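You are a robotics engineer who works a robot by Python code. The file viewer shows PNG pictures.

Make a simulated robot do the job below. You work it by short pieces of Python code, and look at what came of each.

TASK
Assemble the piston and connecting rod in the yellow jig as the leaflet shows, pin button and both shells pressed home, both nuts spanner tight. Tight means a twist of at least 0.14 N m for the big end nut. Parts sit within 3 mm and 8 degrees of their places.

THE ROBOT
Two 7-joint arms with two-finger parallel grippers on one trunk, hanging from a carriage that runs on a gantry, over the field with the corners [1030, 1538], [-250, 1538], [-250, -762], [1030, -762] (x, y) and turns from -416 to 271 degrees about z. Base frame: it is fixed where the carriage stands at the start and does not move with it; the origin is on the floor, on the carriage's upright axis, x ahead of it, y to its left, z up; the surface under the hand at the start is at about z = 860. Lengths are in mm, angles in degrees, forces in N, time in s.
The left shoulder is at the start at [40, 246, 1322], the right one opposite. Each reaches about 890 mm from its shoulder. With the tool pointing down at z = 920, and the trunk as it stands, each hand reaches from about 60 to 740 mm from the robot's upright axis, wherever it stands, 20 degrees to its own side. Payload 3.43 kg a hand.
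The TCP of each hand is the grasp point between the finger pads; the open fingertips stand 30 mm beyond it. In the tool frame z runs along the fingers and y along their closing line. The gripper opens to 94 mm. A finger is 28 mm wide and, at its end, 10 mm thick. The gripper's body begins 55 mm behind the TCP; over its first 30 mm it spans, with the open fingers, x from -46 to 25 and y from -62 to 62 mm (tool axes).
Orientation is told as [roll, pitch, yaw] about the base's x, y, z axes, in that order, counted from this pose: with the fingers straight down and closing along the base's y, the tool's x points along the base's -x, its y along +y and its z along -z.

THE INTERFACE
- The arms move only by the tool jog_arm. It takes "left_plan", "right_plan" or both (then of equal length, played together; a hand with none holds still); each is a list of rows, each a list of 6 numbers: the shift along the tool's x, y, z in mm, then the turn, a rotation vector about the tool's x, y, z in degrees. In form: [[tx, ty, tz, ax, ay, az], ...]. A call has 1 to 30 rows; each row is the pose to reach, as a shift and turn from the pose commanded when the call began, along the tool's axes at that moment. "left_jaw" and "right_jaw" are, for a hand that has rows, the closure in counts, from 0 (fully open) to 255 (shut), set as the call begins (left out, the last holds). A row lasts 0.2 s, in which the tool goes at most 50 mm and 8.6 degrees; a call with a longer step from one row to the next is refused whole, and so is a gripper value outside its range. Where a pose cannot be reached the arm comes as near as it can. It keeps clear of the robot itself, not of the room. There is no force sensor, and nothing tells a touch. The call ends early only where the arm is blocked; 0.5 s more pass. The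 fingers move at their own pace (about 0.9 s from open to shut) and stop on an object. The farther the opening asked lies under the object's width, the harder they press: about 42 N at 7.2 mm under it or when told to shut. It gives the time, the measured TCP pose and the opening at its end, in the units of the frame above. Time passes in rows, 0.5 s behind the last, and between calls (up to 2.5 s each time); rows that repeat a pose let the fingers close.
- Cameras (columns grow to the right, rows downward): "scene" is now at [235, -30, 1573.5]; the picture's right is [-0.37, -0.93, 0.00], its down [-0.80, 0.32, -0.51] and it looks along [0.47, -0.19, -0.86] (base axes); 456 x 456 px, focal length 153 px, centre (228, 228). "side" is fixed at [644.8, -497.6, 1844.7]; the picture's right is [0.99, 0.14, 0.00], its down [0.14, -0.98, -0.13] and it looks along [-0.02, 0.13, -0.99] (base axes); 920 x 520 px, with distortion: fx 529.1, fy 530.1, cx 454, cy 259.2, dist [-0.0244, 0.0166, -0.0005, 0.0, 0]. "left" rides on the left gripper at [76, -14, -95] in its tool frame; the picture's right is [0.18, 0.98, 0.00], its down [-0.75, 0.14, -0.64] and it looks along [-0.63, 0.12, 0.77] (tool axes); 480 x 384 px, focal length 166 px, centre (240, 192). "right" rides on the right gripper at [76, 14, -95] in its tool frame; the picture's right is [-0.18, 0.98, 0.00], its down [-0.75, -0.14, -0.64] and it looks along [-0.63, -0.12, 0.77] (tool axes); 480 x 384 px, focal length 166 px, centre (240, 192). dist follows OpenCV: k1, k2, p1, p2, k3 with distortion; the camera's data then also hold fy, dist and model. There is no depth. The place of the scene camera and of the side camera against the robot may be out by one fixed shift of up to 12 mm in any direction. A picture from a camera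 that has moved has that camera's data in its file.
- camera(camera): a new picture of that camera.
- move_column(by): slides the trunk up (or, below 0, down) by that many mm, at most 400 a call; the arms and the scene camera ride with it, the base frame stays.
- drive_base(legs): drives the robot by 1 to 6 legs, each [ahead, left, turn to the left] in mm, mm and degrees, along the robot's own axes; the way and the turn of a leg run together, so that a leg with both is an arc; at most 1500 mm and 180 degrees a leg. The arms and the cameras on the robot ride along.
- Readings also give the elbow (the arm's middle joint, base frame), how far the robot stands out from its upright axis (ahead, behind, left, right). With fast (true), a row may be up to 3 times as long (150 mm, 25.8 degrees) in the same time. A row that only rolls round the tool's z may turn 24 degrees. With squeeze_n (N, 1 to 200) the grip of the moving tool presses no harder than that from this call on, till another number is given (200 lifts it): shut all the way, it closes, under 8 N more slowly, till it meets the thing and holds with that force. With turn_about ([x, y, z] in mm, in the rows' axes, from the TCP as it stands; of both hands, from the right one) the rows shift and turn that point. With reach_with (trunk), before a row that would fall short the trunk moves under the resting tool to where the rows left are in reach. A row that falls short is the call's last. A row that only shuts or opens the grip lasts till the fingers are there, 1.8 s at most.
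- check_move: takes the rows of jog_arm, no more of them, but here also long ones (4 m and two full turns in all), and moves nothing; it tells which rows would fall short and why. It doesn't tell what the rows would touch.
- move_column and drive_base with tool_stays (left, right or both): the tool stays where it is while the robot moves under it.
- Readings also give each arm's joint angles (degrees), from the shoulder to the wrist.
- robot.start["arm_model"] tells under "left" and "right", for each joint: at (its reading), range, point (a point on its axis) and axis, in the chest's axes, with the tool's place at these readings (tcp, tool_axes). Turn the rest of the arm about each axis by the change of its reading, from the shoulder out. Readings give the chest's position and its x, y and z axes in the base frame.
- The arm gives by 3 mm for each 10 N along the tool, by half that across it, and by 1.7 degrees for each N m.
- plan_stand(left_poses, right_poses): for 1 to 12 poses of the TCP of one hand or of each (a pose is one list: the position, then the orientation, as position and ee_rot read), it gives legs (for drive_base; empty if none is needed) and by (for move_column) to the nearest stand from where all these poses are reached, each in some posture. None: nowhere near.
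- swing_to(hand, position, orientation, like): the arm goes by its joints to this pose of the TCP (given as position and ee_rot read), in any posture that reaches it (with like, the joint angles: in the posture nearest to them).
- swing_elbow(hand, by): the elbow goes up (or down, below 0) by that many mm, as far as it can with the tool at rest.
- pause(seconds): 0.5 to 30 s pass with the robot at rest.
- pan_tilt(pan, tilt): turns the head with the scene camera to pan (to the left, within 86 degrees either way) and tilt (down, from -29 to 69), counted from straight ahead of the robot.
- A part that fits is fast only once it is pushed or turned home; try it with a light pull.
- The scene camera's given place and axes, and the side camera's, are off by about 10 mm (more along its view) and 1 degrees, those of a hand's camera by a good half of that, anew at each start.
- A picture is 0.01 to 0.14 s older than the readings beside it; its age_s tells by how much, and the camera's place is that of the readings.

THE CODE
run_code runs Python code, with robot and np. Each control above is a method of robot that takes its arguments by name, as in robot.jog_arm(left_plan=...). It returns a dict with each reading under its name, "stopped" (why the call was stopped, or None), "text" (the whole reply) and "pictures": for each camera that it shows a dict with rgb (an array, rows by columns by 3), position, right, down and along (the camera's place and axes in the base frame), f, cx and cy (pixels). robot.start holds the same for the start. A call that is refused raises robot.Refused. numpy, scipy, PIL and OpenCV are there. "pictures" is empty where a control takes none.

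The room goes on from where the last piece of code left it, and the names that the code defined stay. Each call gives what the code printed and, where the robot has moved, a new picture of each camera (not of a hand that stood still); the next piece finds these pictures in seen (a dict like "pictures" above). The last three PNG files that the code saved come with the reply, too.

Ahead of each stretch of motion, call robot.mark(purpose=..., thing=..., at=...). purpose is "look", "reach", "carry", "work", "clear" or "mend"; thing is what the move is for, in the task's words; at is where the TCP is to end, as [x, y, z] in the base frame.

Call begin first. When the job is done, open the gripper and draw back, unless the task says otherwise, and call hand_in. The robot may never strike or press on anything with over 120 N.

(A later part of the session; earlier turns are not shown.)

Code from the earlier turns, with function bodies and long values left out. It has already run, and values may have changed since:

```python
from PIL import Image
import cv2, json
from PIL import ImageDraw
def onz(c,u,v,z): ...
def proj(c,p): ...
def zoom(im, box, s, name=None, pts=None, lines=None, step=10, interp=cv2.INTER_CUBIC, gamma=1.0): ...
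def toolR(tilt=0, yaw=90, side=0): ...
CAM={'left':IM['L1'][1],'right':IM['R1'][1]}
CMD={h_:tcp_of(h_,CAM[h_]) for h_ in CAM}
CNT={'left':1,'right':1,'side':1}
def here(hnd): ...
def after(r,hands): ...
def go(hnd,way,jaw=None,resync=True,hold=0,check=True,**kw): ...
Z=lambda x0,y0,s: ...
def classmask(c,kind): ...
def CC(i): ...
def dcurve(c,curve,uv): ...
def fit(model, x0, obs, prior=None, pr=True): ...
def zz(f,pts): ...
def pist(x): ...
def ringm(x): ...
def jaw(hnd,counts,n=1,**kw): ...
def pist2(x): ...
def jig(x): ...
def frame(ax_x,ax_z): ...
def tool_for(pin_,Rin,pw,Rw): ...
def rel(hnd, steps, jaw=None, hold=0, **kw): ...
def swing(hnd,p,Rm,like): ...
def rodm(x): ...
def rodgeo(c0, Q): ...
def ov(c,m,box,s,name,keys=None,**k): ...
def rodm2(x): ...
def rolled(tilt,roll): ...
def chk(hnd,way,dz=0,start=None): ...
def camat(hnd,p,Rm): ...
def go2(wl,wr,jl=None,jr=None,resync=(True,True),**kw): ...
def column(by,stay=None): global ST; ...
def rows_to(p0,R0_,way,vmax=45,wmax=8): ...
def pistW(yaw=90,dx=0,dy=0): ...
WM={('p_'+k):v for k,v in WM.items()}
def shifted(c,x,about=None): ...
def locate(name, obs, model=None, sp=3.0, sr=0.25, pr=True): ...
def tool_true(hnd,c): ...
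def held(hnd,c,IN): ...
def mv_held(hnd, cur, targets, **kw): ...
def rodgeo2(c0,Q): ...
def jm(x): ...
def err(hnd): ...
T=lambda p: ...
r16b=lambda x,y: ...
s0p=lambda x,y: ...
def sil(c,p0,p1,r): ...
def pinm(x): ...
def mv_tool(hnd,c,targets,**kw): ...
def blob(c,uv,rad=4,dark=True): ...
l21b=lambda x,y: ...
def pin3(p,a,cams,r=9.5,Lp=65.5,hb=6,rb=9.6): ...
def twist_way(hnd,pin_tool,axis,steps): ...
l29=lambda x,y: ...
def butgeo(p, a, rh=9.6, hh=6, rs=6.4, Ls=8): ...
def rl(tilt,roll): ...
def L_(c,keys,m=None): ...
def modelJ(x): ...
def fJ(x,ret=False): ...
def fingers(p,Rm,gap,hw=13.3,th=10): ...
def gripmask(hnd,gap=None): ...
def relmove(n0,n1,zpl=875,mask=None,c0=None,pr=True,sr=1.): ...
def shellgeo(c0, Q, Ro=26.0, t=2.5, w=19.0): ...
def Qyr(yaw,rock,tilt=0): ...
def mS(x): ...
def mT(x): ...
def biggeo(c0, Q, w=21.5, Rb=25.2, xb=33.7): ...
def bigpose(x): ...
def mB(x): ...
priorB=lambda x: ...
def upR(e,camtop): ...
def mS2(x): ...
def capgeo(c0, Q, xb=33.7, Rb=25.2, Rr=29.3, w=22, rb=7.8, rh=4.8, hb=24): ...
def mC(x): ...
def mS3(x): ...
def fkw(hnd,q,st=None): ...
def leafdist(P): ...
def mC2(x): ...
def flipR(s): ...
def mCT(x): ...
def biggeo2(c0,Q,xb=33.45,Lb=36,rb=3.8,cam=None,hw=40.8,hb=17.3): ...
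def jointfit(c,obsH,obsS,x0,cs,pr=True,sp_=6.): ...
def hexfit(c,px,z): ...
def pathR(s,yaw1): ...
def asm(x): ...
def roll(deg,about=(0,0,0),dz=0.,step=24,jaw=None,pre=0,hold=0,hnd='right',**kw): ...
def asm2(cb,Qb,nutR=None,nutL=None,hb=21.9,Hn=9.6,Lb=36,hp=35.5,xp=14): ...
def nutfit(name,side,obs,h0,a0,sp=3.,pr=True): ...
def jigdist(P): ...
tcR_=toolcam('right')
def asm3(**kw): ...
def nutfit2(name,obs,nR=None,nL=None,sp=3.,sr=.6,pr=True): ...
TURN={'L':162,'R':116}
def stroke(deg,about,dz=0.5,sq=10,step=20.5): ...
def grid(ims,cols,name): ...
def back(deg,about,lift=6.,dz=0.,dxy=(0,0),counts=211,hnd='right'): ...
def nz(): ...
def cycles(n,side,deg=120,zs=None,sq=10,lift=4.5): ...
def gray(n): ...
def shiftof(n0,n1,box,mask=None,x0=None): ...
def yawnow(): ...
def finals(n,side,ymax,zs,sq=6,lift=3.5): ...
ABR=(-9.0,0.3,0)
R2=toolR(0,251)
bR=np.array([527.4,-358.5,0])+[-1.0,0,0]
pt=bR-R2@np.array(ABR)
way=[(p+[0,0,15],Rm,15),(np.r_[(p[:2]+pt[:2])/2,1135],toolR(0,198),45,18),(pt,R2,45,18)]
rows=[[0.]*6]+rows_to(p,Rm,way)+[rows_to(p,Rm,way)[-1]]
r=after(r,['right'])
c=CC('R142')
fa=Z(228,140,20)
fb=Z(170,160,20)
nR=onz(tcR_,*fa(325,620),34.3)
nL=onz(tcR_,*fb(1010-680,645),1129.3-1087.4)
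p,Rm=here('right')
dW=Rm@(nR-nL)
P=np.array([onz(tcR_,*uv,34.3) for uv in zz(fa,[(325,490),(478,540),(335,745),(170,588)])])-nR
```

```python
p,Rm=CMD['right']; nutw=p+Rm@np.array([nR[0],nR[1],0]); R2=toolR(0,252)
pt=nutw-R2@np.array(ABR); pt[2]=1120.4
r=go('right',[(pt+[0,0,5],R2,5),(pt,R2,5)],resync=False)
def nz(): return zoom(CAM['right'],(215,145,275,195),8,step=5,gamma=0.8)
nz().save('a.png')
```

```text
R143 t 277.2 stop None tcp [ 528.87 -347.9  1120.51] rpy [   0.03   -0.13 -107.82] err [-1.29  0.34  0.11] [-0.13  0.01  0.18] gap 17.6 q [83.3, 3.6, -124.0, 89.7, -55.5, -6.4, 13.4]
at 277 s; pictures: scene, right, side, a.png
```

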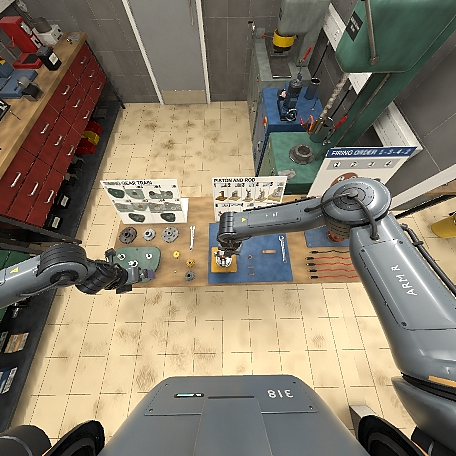

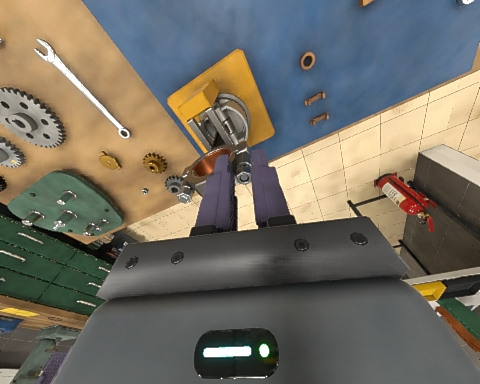

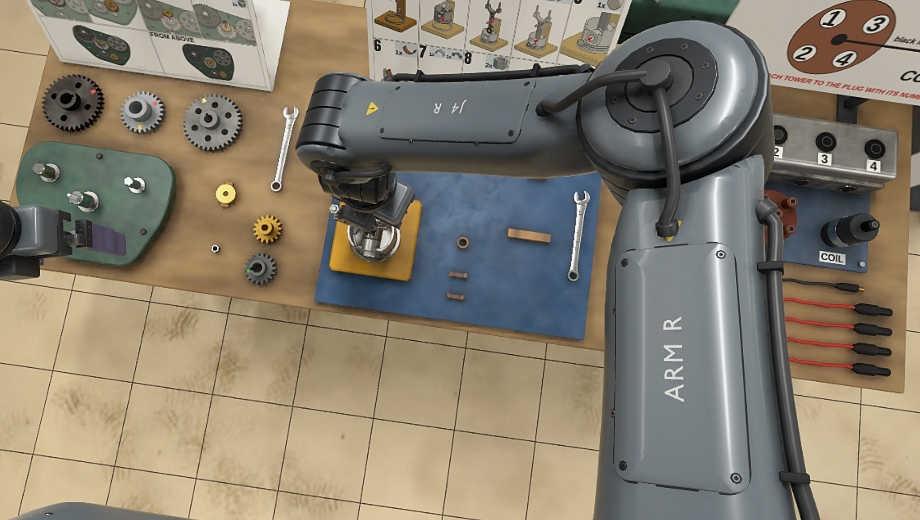

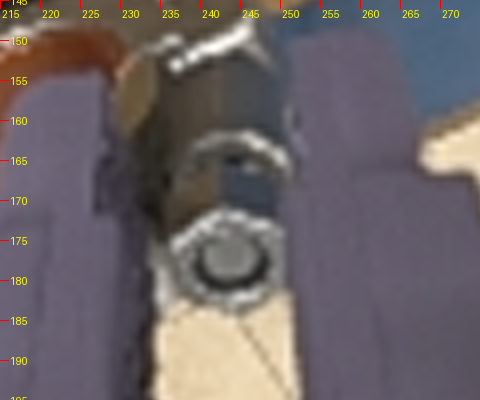

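```python
AB=(-8.5,0.2,0); TURN['R']=0
robot.mark(purpose='work',thing='big end nut',at=[527.,-357.,1116.])
r=stroke(162,AB,dz=0.7,step=21,sq=12); TURN['R']+=162; b=nz()
print(r['text'][-200:] if r['stopped'] else '')
r=back(180,AB,lift=5.5,dz=-0.1,counts=212); c_=nz()
grid([b,c_],2,'a.png'); print(CMD['right'][0],TURN)
```

```text
R144 t 280.1 stop None tcp [ 527.84 -363.36 1119.49] rpy [-0.15 -0.   90.31] err [-0.08  1.53 -0.21] [ 0.   -0.15  0.31] gap 12.8 q [63.5, 11.1, -96.7, 87.9, -77.0, -25.6, 164.8]

R145 t 282.7 stop None tcp [ 526.98 -348.49 1121.03] rpy [  0.    -0.22 -89.8 ] err [-0.54 -0.6   1.23] [-0.22 -0.    0.2 ] gap 15.8 q [84.3, 2.4, -125.3, 89.6, -54.5, -5.2, -3.4]
[ 527.52 -347.89 1119.8 ] {'L': 1495, 'R': 162}
at 283 s; pictures: scene, right, side, a.png
```

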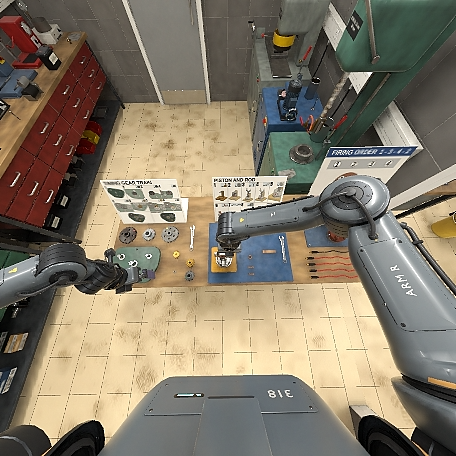

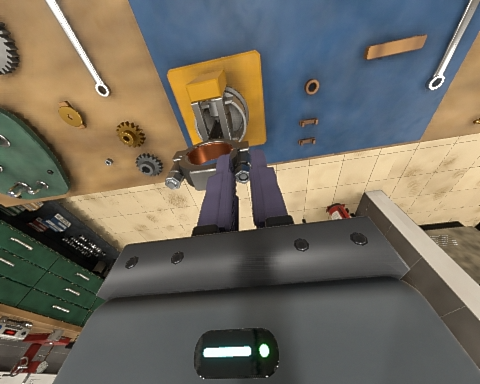

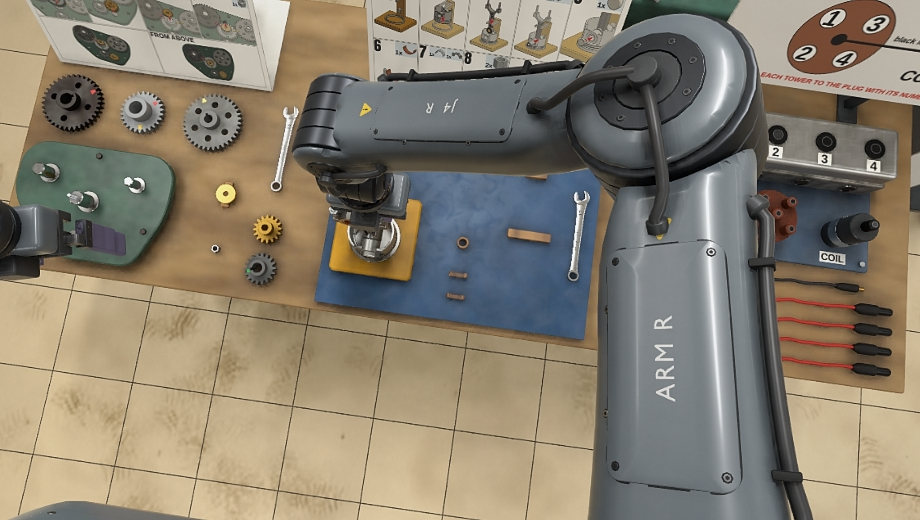

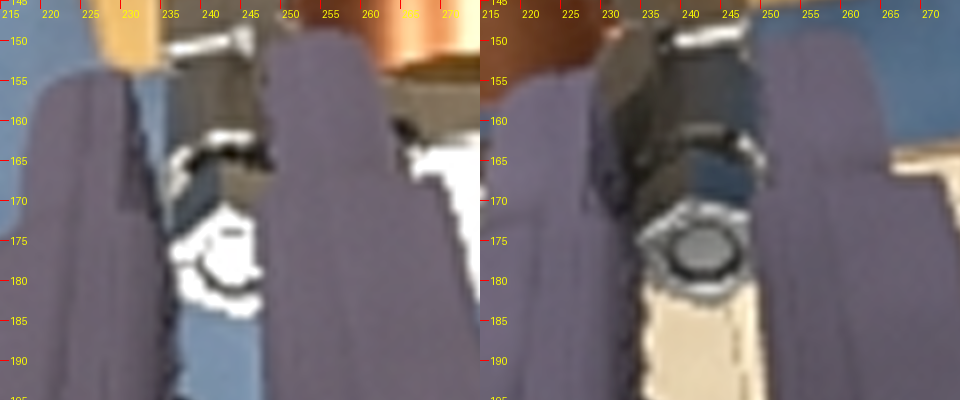

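```python
AB=(-8.3,0.0,0)
cycles(3,'R',deg=180,zs=1119.2,sq=10,lift=5.)
```

```text
R146 t 285.4 stop None tcp [ 526.32 -363.87 1119.32] rpy [-0.33 -0.08 89.79] err [-1.2   0.61  0.14] [ 0.08 -0.33 -0.21] gap 12.7 q [63.9, 10.6, -97.6, 87.6, -76.4, -25.3, 165.3]
R147 t 288.1 stop None tcp [ 527.01 -347.81 1117.63] rpy [  0.19  -0.25 -89.86] err [-0.51  0.07 -1.57] [-0.25 -0.19  0.15] gap 15.8 q [84.3, 2.1, -125.8, 89.2, -54.1, -4.9, -3.3]
R148 t 291.6 stop None tcp [ 528.55 -365.3  1117.75] rpy [-0.22  0.18 90.15] err [ 1.03 -0.81 -0.82] [-0.18 -0.22  0.15] gap 12.4 q [64.6, 10.7, -98.5, 87.7, -75.7, -24.4, 165.2]
R149 t 294.8 stop None tcp [ 526.78 -347.16 1118.15] rpy [  0.21   0.03 -89.83] err [-0.74  0.73 -1.05] [ 0.03 -0.21  0.17] gap 15.7 q [84.4, 2.0, -125.8, 89.3, -54.1, -5.2, -3.2]
R150 t 297.5 stop None tcp [ 525.93 -364.04 1118.3 ] rpy [ 0.07  0.1  89.81] err [-1.59  0.45 -0.27] [-0.09  0.07 -0.19] gap 12.7 q [63.9, 10.9, -97.4, 87.7, -76.3, -24.9, 165.1]
R151 t 300.2 stop None tcp [ 525.88 -347.44 1118.85] rpy [  0.03  -0.01 -89.76] err [-1.64  0.44 -0.35] [-0.01 -0.03  0.24] gap 15.8 q [84.0, 2.1, -125.7, 89.1, -54.1, -5.4, -3.5]
[ 527.52 -347.89 1119.2 ] {'L': 1495, 'R': 702}
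at 300 s; pictures: scene, side, a.png
```

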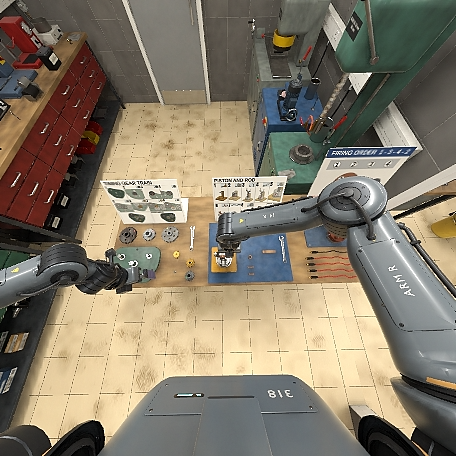

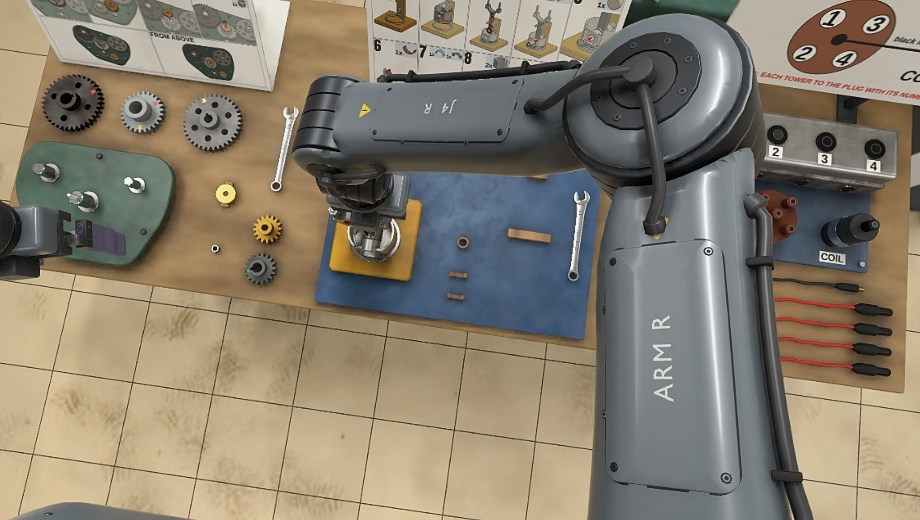

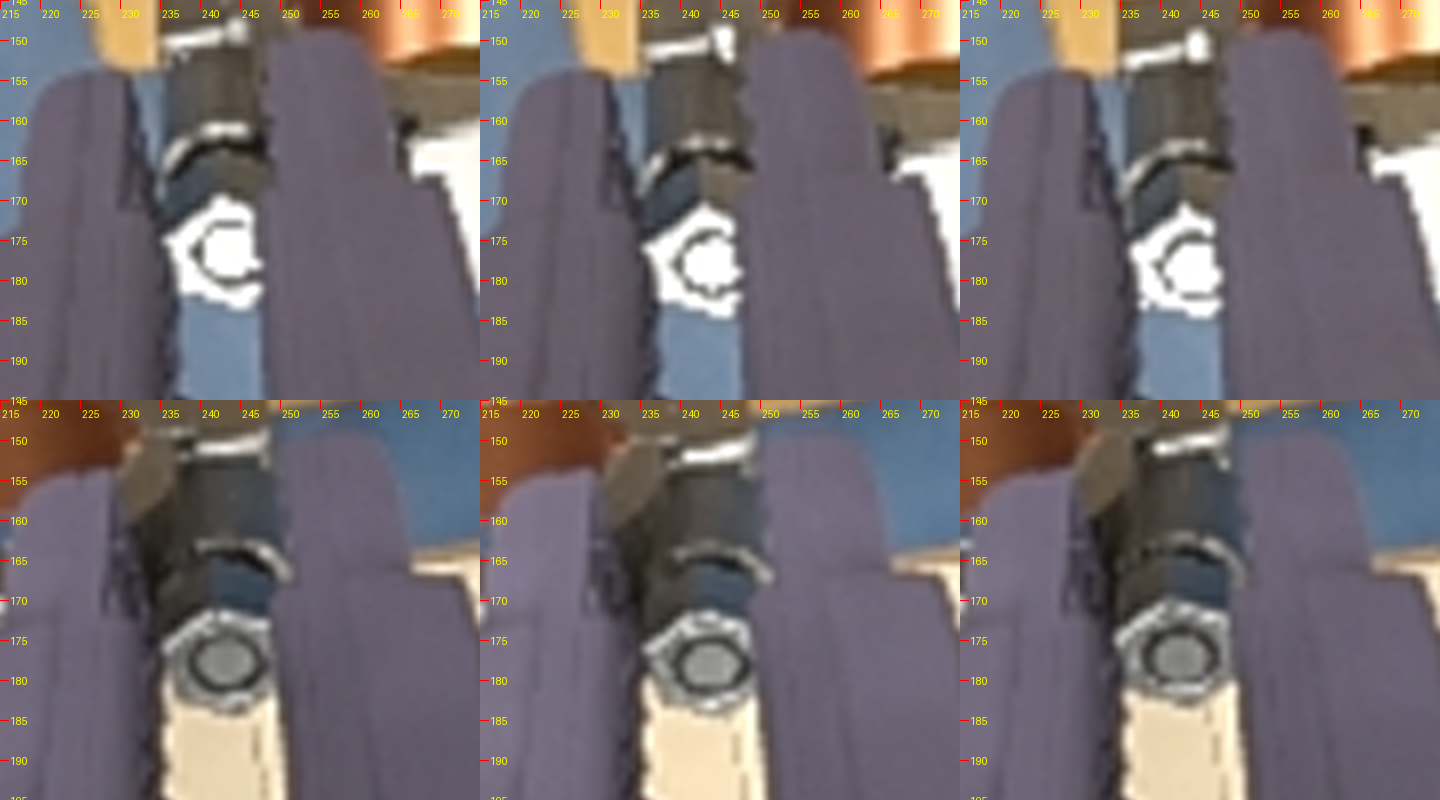

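```python
AB=(-8.8,-0.1,0)
ims=[]
r=stroke(180,AB,dz=0.5,step=23); TURN['R']+=180; ims.append(nz())
r=back(180,AB,lift=4.5,dz=CMD['right'][0][2]-1119.2,counts=212); ims.append(nz())
r=stroke(155,AB,dz=0.5,step=23); TURN['R']+=155; ims.append(nz())
r=back(120,AB,lift=4.,dz=CMD['right'][0][2]-1117.4,counts=212); ims.append(nz())
grid(ims[0::2]+ims[1::2],2,'a.png'); print(CMD['right'][0],TURN)
```

```text
R152 t 303.5 stop None tcp [ 528.36 -365.85 1118.3 ] rpy [-0.17 -0.01 90.23] err [ 1.04 -0.36 -0.4 ] [ 0.01 -0.17  0.23] gap 12.6 q [64.7, 10.8, -98.7, 88.2, -75.6, -24.4, 165.6]
R153 t 306.8 stop None tcp [ 526.43 -349.06 1119.39] rpy [  0.12  -0.21 -89.84] err [-1.09 -1.17  0.19] [-0.21 -0.12  0.16] gap 15.8 q [84.7, 2.1, -125.7, 89.7, -54.2, -5.0, -3.0]
R154 t 309.3 stop None tcp [ 529.4  -365.74 1118.62] rpy [ -0.35   0.   114.83] err [-1.65 -1.04 -0.08] [ 0.15 -0.32 -0.17] gap 12.5 q [67.2, 10.6, -102.1, 89.0, -73.4, -22.3, 142.4]
R155 t 311.6 stop None tcp [ 531.01 -349.66 1118.15] rpy [   0.02   -0.1  -124.78] err [-1.54 -0.13  0.75] [-0.09  0.04  0.22] gap 15.5 q [82.0, 4.7, -122.1, 89.9, -57.3, -7.8, 29.4]
[ 532.55 -349.54 1117.4 ] {'L': 1495, 'R': 1037}
at 312 s; pictures: scene, right, side, a.png
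```

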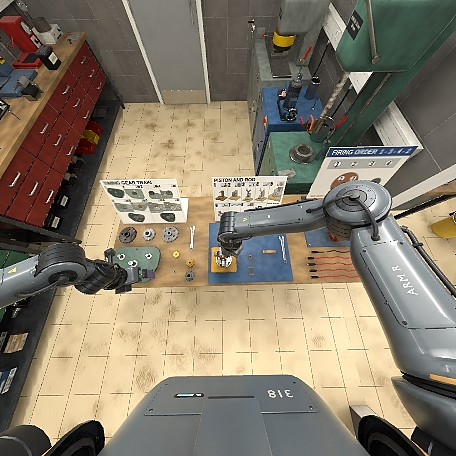

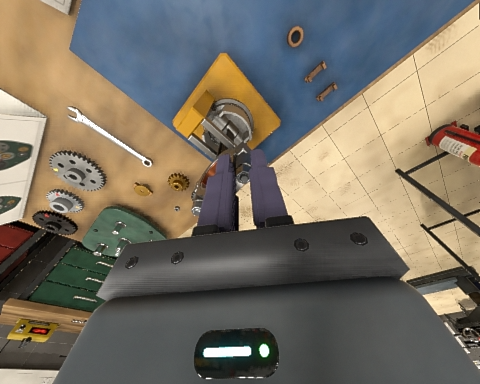

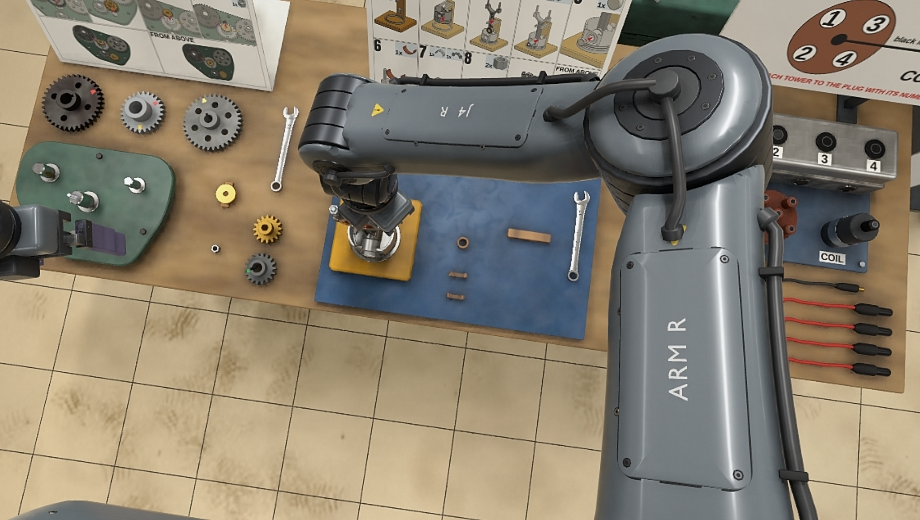

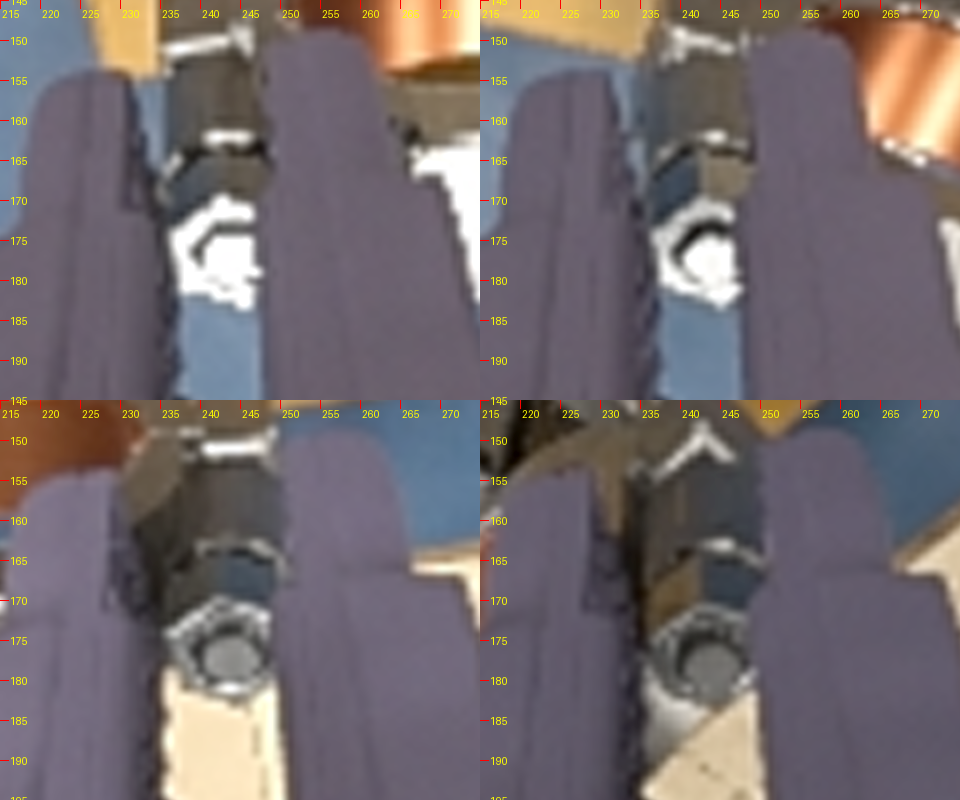

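```python
zoom(CC('R154'),(220,130,340,230),8,'a.png',step=10)
```

```text
at 312 s; pictures: a.png
```

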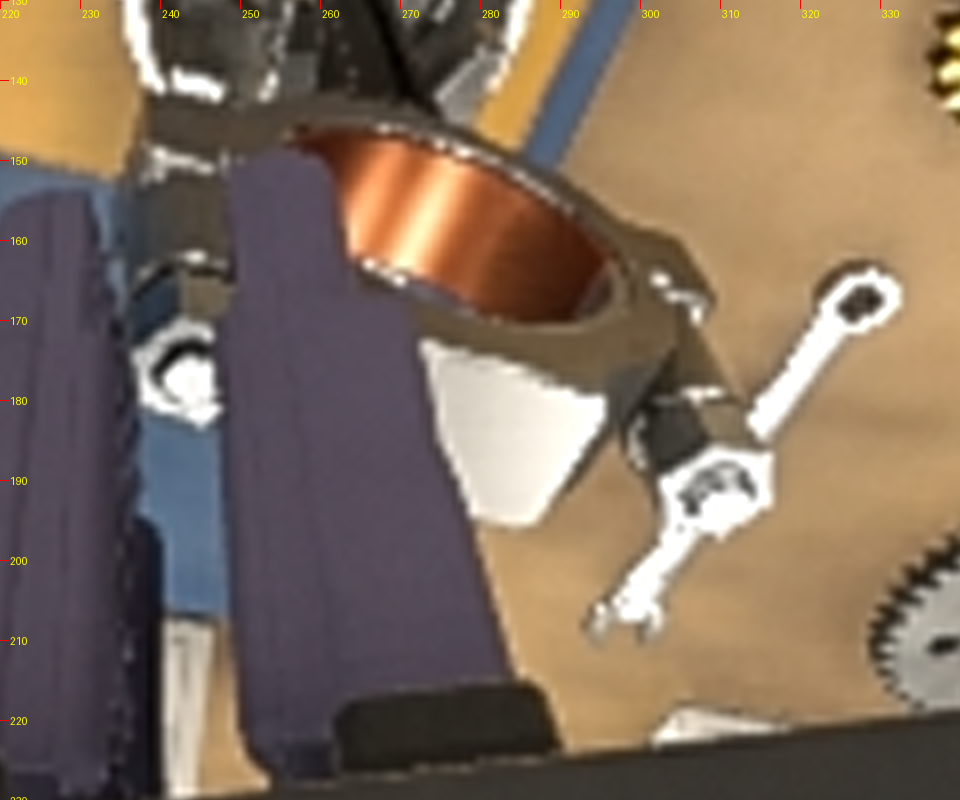

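```python
def cyclesR(n,zs,sq=6,lift=4.):
    ims=[]
    for i in range(n):
        r=stroke(120,AB,dz=0.4,step=23,sq=sq); TURN['R']+=120; ims.append(zoom(CAM['right'],(228,140,322,205),4.5,step=10,gamma=0.9))
        nm='R%d'%CNT['right']; s1=shiftof('R154',nm,(296,160,311,188)); s0=shiftof('R154',nm,(235,145,248,166)); print('   twist px',(s1-s0).round(1),s1.round(1))
        if r['right_finger_gap']>13.2 or r['stopped'] or r['right_finger_gap']<11 or np.linalg.norm(s1-s0)>2.2: print('STOP'); break
        r=back(120,AB,lift=lift,dz=CMD['right'][0][2]-zs[i],counts=212); ims.append(zoom(CAM['right'],(220,148,267,180.5+0),9,step=10,gamma=0.8) if False else zoom(CAM['right'],(220,157,267,189.5),9,step=10,gamma=0.8))
        if r['stopped']: break
    grid(ims[0::2]+ims[1::2],(len(ims)+1)//2,'a.png'); print(CMD['right'][0],TURN)
cyclesR(4,[1117.0,1116.7,1116.5,1116.3])
```

```text
R156 t 313.9 stop None tcp [ 531.85 -367.11 1117.3 ] rpy [ -0.17   0.06 114.98] err [ 0.8 -2.4  0.3] [ 0.02 -0.18 -0.02] gap 12.8 q [66.8, 11.0, -101.5, 89.1, -73.6, -22.6, 141.7]
   twist px [0.  0.3] [0.3 1.3]
R157 t 316.2 stop None tcp [ 531.84 -348.93 1117.49] rpy [   0.05   -0.2  -124.78] err [-0.71  0.61  0.49] [-0.2   0.08  0.22] gap 15.6 q [81.4, 4.9, -121.7, 89.3, -57.4, -8.1, 28.7]
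R158 t 318.4 stop None tcp [ 531.17 -364.36 1117.58] rpy [  0.19   0.15 115.15] err [0.12 0.34 0.98] [-0.22  0.11  0.15] gap 13.6 q [66.5, 11.2, -101.0, 89.0, -73.7, -22.5, 141.2]
   twist px [-0.5  1.5] [-0.4  1.9]
STOP
[ 531.05 -364.7  1116.6 ] {'L': 1495, 'R': 1277}
at 318 s; pictures: scene, right, side, a.png
```

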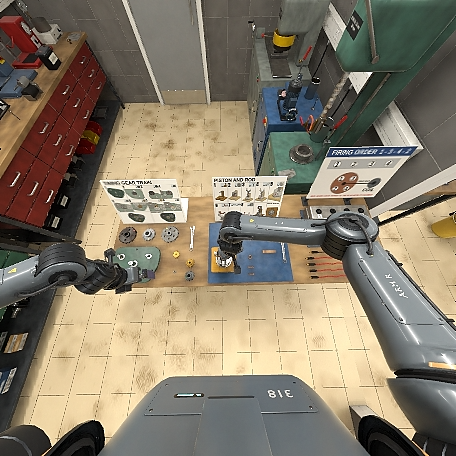

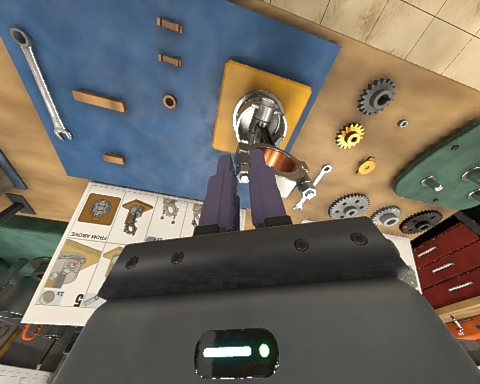

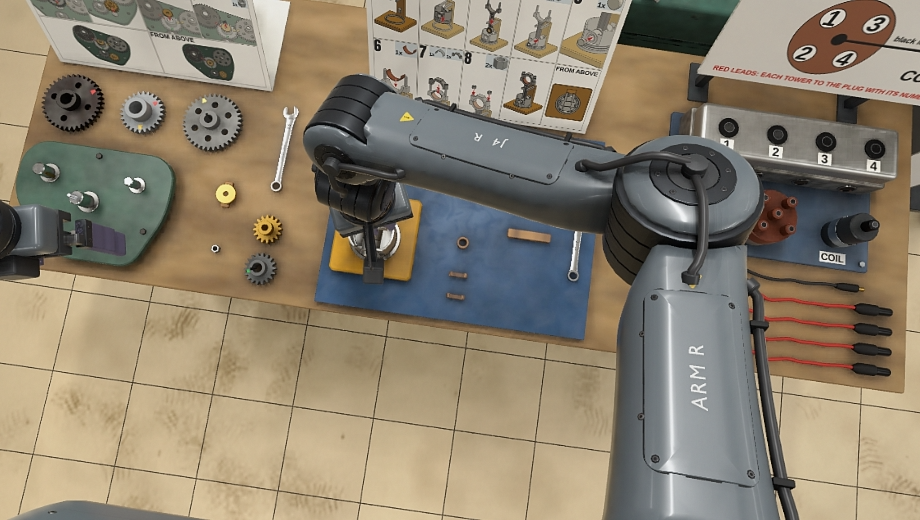

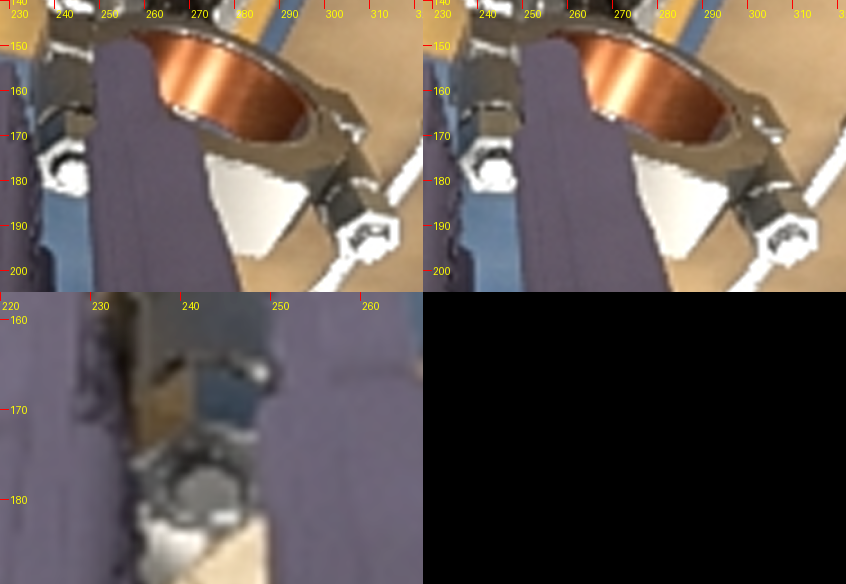

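```python
grid([zoom(CC(n),(230,156,256,190),14,step=5,gamma=g) for n,g in (('R154',1.2),('R156',1.2),('R158',1.2),('R153',.8),('R155',.8),('R157',.8))],3,'a.png')
```

```text
at 318 s; pictures: a.png
```

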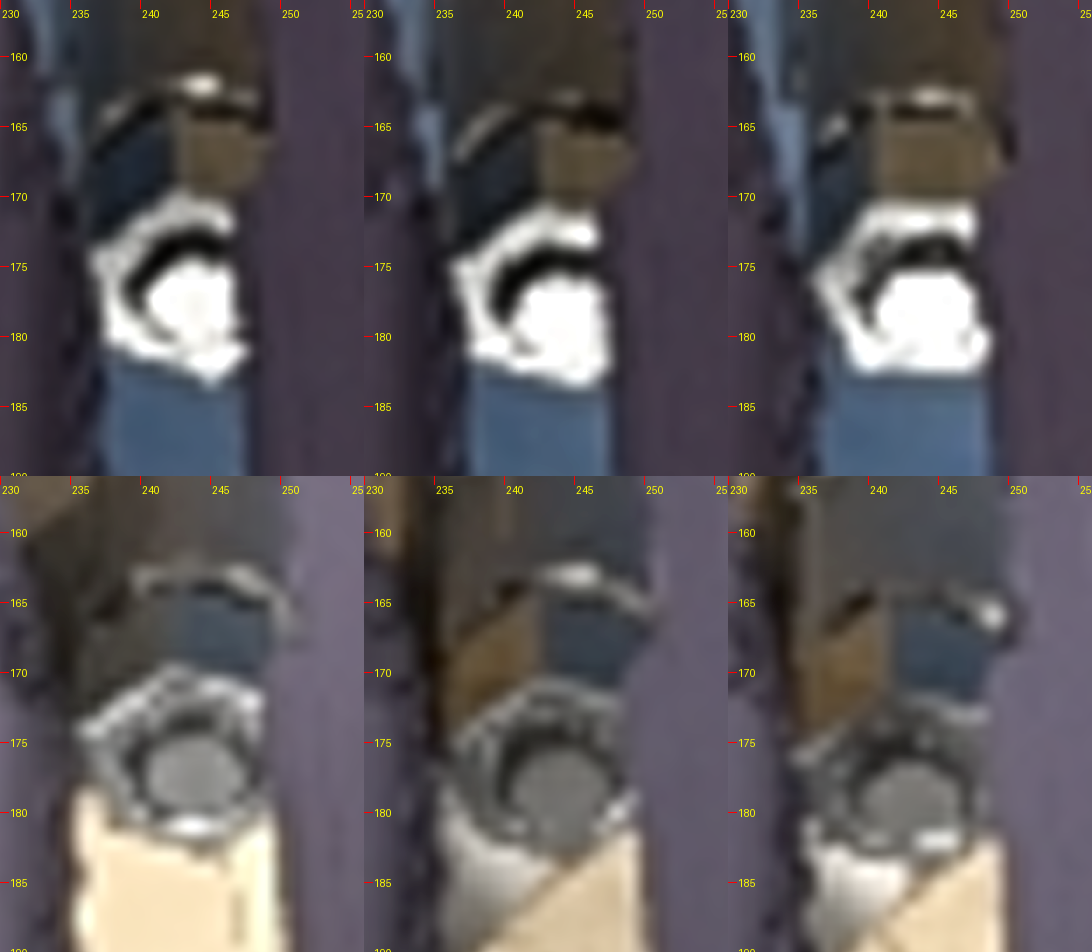

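```python
S0=np.array([[864.7,-372.6,878],[865,-225,875],[865,-305,876]])
for n in ('R103','R105','R81','R158'):
    c=CC(n); print(n,proj(c,S0).round(1).tolist(),c['position'].round(0))
ims=[]
for n in ('R103','R105'):
    c=CC(n); uv=proj(c,S0); x0,y0=uv.min(0)-30; x1,y1=uv.max(0)+30; s=min(900/(x1-x0),900/(y1-y0))
    zoom(c,(int(x0),int(y0),int(x1),int(y1)),s,n+'.png',pts=uv)
Rs=toolR(0,90); p,Rm=CMD['right']
way=[(p+[0,0,25],Rm,25),(np.array([640,-340,1140.]),toolR(0,107),48),(np.array([830,-308,1030.]),toolR(0,93),48),(np.array([865,-305,945.]),Rs,35)]
print(chk('right',way+[(np.array([865,-305,900.]),Rs)]))
```

```text
R103 [[241.4, 35.3], [-1.9, 18.3], [132.5, 27.4]] [ 857. -371. 1021.]
R105 [[251.3, 35.0], [-61.4, -7.7], [116.5, 16.2]] [ 857. -366.  996.]
R81 [[63.7, 204.3], [175.2, 203.8], [115.8, 203.8]] [ 702. -141. 1040.]
R158 [[17.0, 35.6], [60.6, 133.3], [40.8, 88.3]] [ 553. -436. 1210.]
(6, 'every row is in reach')
at 318 s; pictures: scene, side, R103.png, R105.png
```

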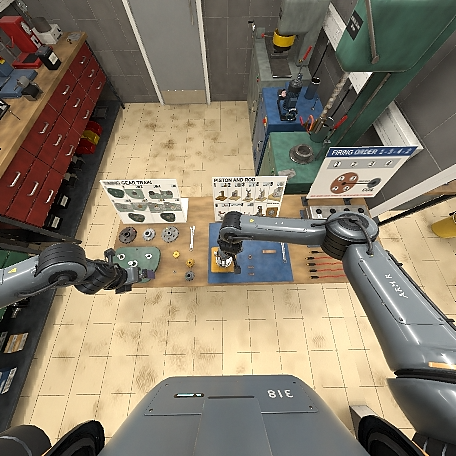

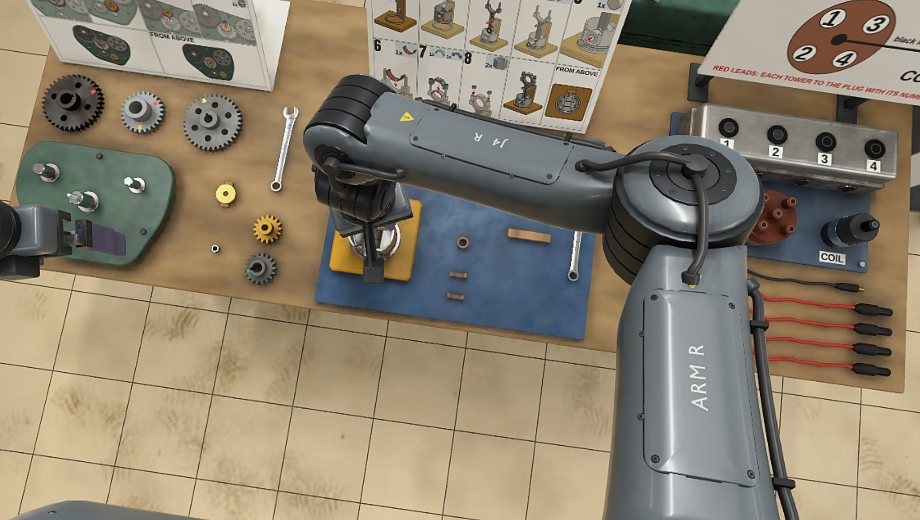

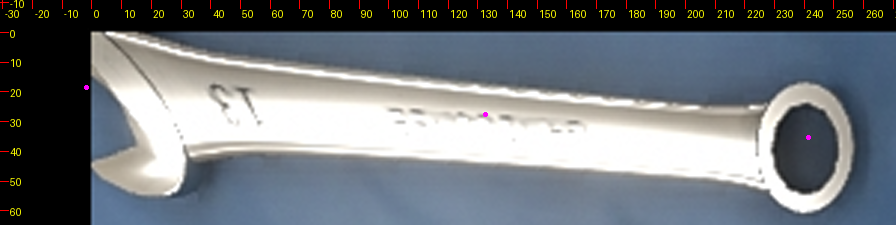

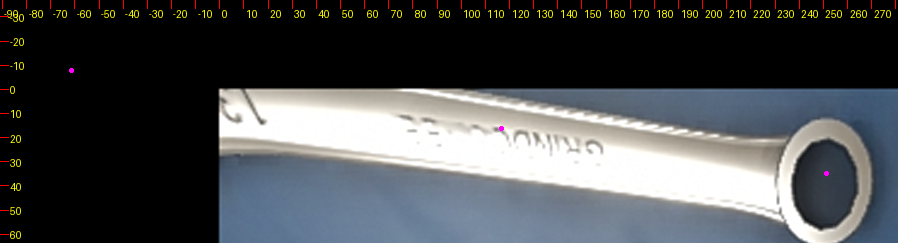

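```python
def ortho(c,x0,x1,y0,y1,z,s):
    X,Y=np.meshgrid(np.arange(x0,x1,1/s),np.arange(y1,y0,-1/s)); uv=proj(c,np.c_[X.ravel(),Y.ravel(),np.full(X.size,z)]).astype(np.float32)
    im=cv2.remap(np.ascontiguousarray(c['rgb']),uv[:,0].reshape(X.shape),uv[:,1].reshape(X.shape),cv2.INTER_CUBIC); I=Image.fromarray(im); d=ImageDraw.Draw(I)
    for x in range(int(np.ceil(x0/5)*5),int(x1),5): d.line([((x-x0)*s,0),((x-x0)*s,8)],fill=(255,0,0)); d.text(((x-x0)*s+2,8),str(x),fill=(255,255,0))
    for y in range(int(np.ceil(y0/5)*5),int(y1),5): d.line([(0,(y1-y)*s),(8,(y1-y)*s)],fill=(255,0,0)); d.text((10,(y1-y)*s-5),str(y),fill=(255,255,0))
    return I
grid([ortho(CC(n),848,882,-388,-350,876,20) for n in ('R103','R105')],2,'a.png')
grid([ortho(CC(n),835,895,-390,-200,874,5) for n in ('R103','R81','R158','R145')],4,'b.png')
c=CC('R81'); zoom(c,(45,180,200,230),7,'c.png')
```

```text
at 318 s; pictures: a.png, b.png, c.png
```

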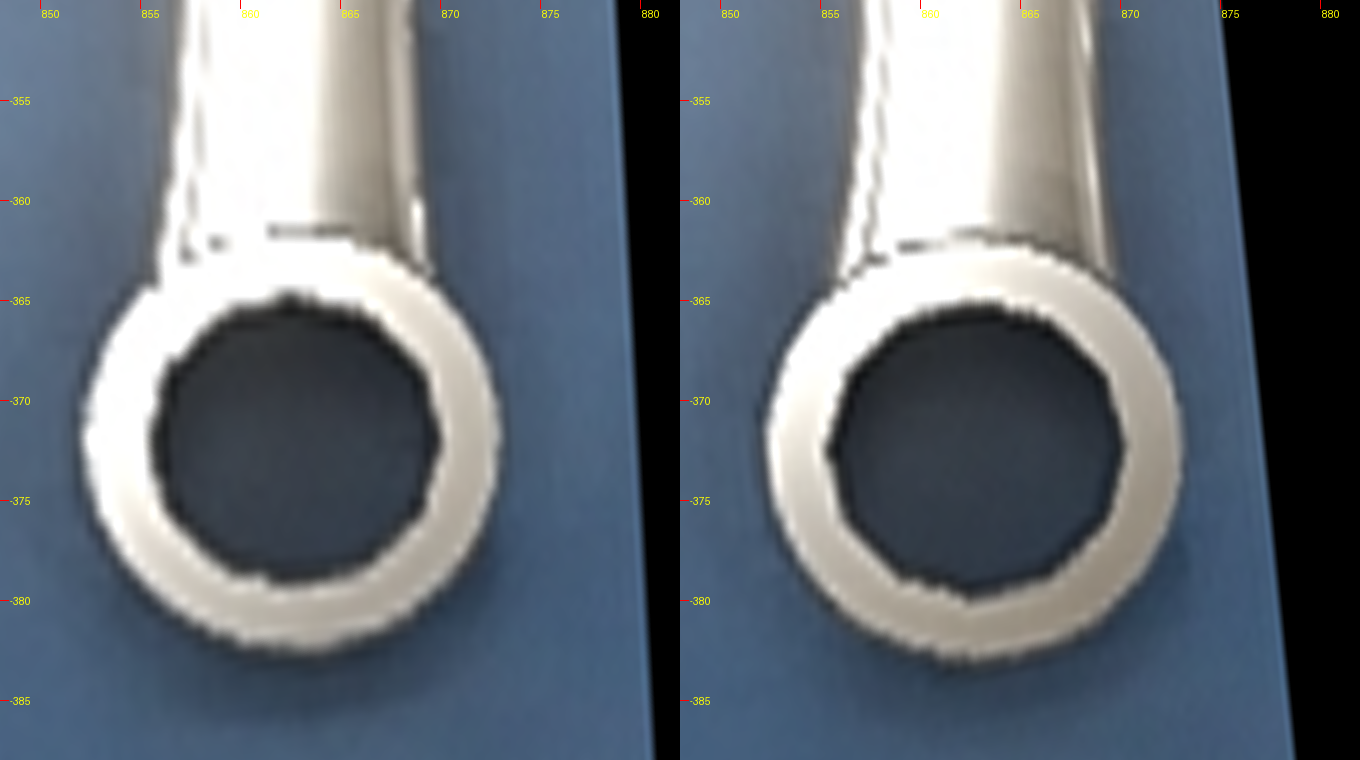

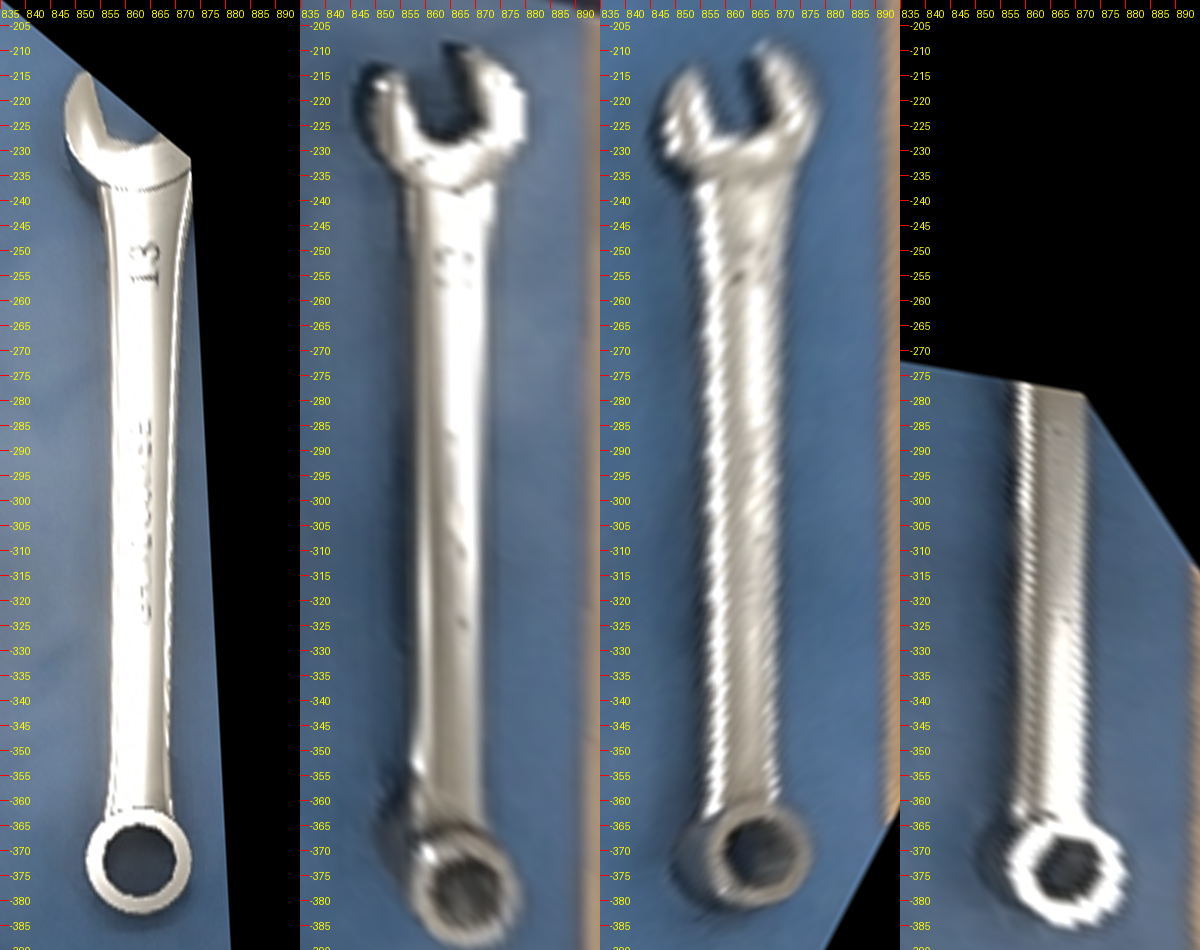

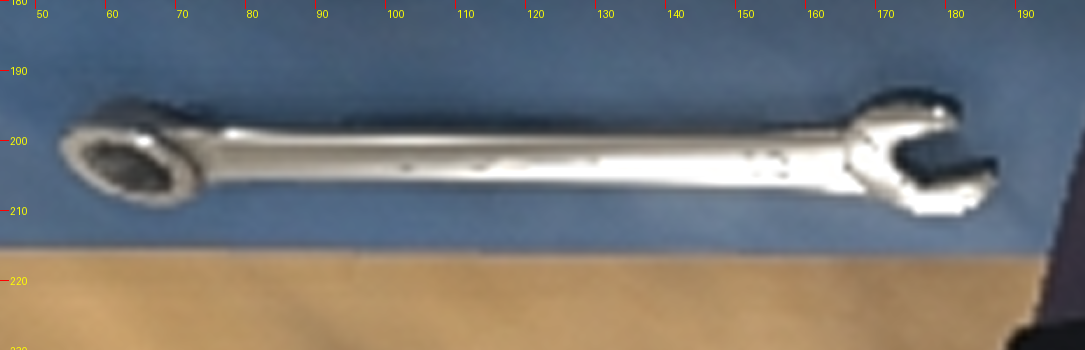

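```python
Rs=toolR(0,269.5); p,Rm=CMD['right']
ps=np.array([863.8,-287.,932.])
way=[(p+[0,0,6],Rm,6),(p+[8,0,26],toolR(0,121),25),(np.array([640,-335,1140.]),toolR(0,170),48,8.5),(np.array([815,-295,1040.]),toolR(0,240),48,8.5),(ps+[-6,0,35],toolR(0,263),48,8.5),(ps,Rs,20,8.5)]
rows=[[0.]*6]+rows_to(p,Rm,way); print(len(rows),robot.check_move(right_plan=rows)['text'])
robot.mark(purpose='reach',thing='spanner',at=[864.,-287.,900.])
assert 'every row' in robot.check_move(right_plan=rows)['text'] and len(rows)<=30
r0=robot.jog_arm(right_plan=rows[:2],right_jaw=211); CMD['right']=(p+[0,0,6],Rm); r0=after(r0,['right'])
r=go('right',way[1:],resync=False,jaw=184)
c=CAM['right']; zoom(c,(130,0,330,250),4,'a.png',pts=proj(c,S0))
```

```text
23 every row is in reach
R159 t 319.5 stop None tcp [ 531.16 -365.37 1122.7 ] rpy [  0.17  -0.01 115.01] err [ 0.12 -0.66  0.1 ] [-0.06  0.16  0.01] gap 24.8 q [67.5, 11.2, -101.9, 89.8, -73.4, -22.0, 142.3]
R160 t 324.9 stop None tcp [ 863.3  -286.33  931.11] rpy [  0.03  -0.06 -90.5 ] err [-0.5   0.67 -0.89] [-0.06 -0.03 -0.  ] gap 26.0 q [59.3, 28.3, -126.0, 51.4, -33.7, 5.0, -54.9]
at 325 s; pictures: scene, right, side, a.png
```

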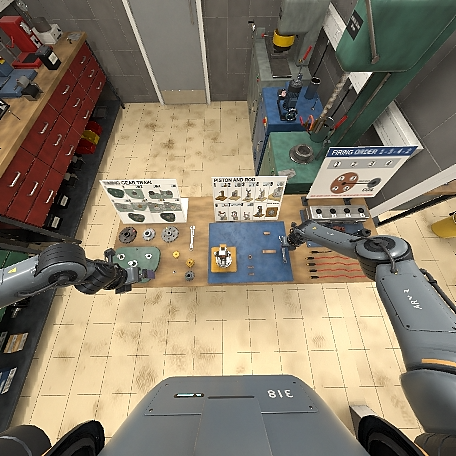

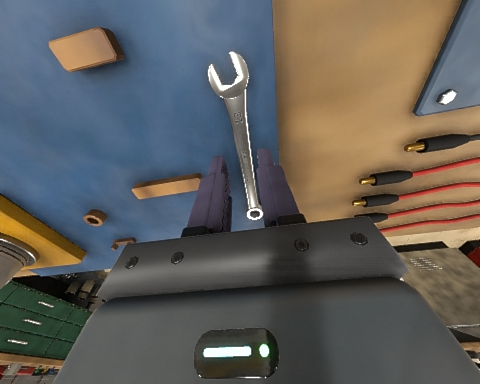

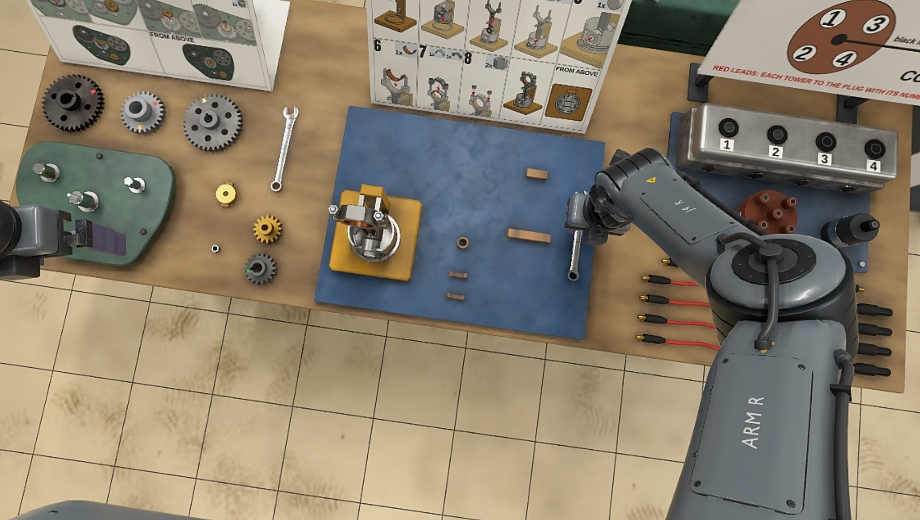

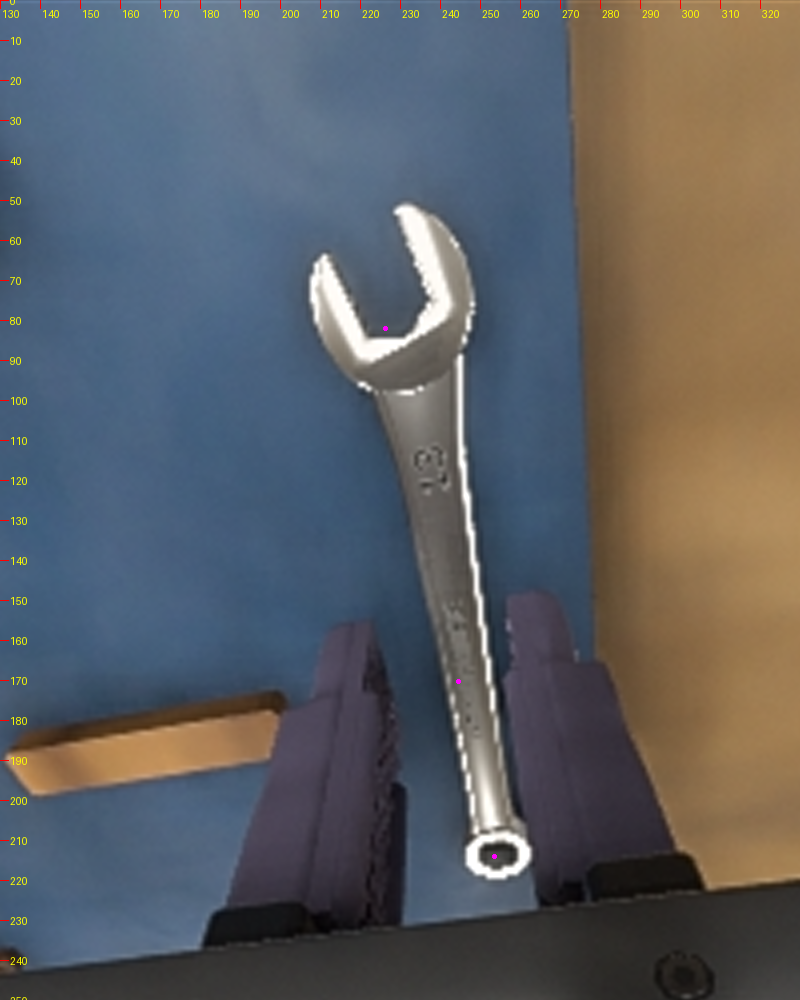

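```python
c=CC('R160')
grid([ortho(c,840,890,-250,-200,875,16)],1,'a.png')
ortho(c,835,895,-390,-200,874.5,5).save('b.png')
sa=zoom(robot.start['pictures']['side'],(320,170,430,290),7); sb=zoom(seen['side'],(320,170,430,290),7); grid([sa,sb],2,'c.png'); SIDE160=seen['side']
print({k:np.array(WM[k]).round(1).tolist() for k in ('matR2','restC','ring','spring','matFR','matBR')})
```

```text
{'matR2': [[899.5, -480.0, 869.2], [899.5, -460.4, 869.2], [899.5, -440.8, 869.2], [899.5, -421.3, 869.2], [899.5, -401.7, 869.2], [899.5, -382.1, 869.2], [899.5, -362.5, 869.2], [899.5, -342.9, 869.2], [899.5, -323.4, 869.2], [899.5, -303.8, 869.2], [899.4, -284.2, 869.2], [899.4, -264.6, 869.2], [899.4, -245.1, 869.2], [899.4, -225.5, 869.2], [899.4, -205.9, 869.2], [899.4, -186.3, 869.2], [899.4, -166.7, 869.2], [899.4, -147.2, 869.2], [899.4, -127.6, 869.2], [899.4, -108.0, 869.2]], 'restC': [774.5, -192.0, 881.6], 'ring': [[655.5, -341.6, 880.7]], 'spring': [[864.7, -372.6, 878.0]], 'matFR': [[899.5, -484.9, 869.2]], 'matBR': [[899.4, -107.6, 869.2]]}
at 325 s; pictures: a.png, b.png, c.png
```

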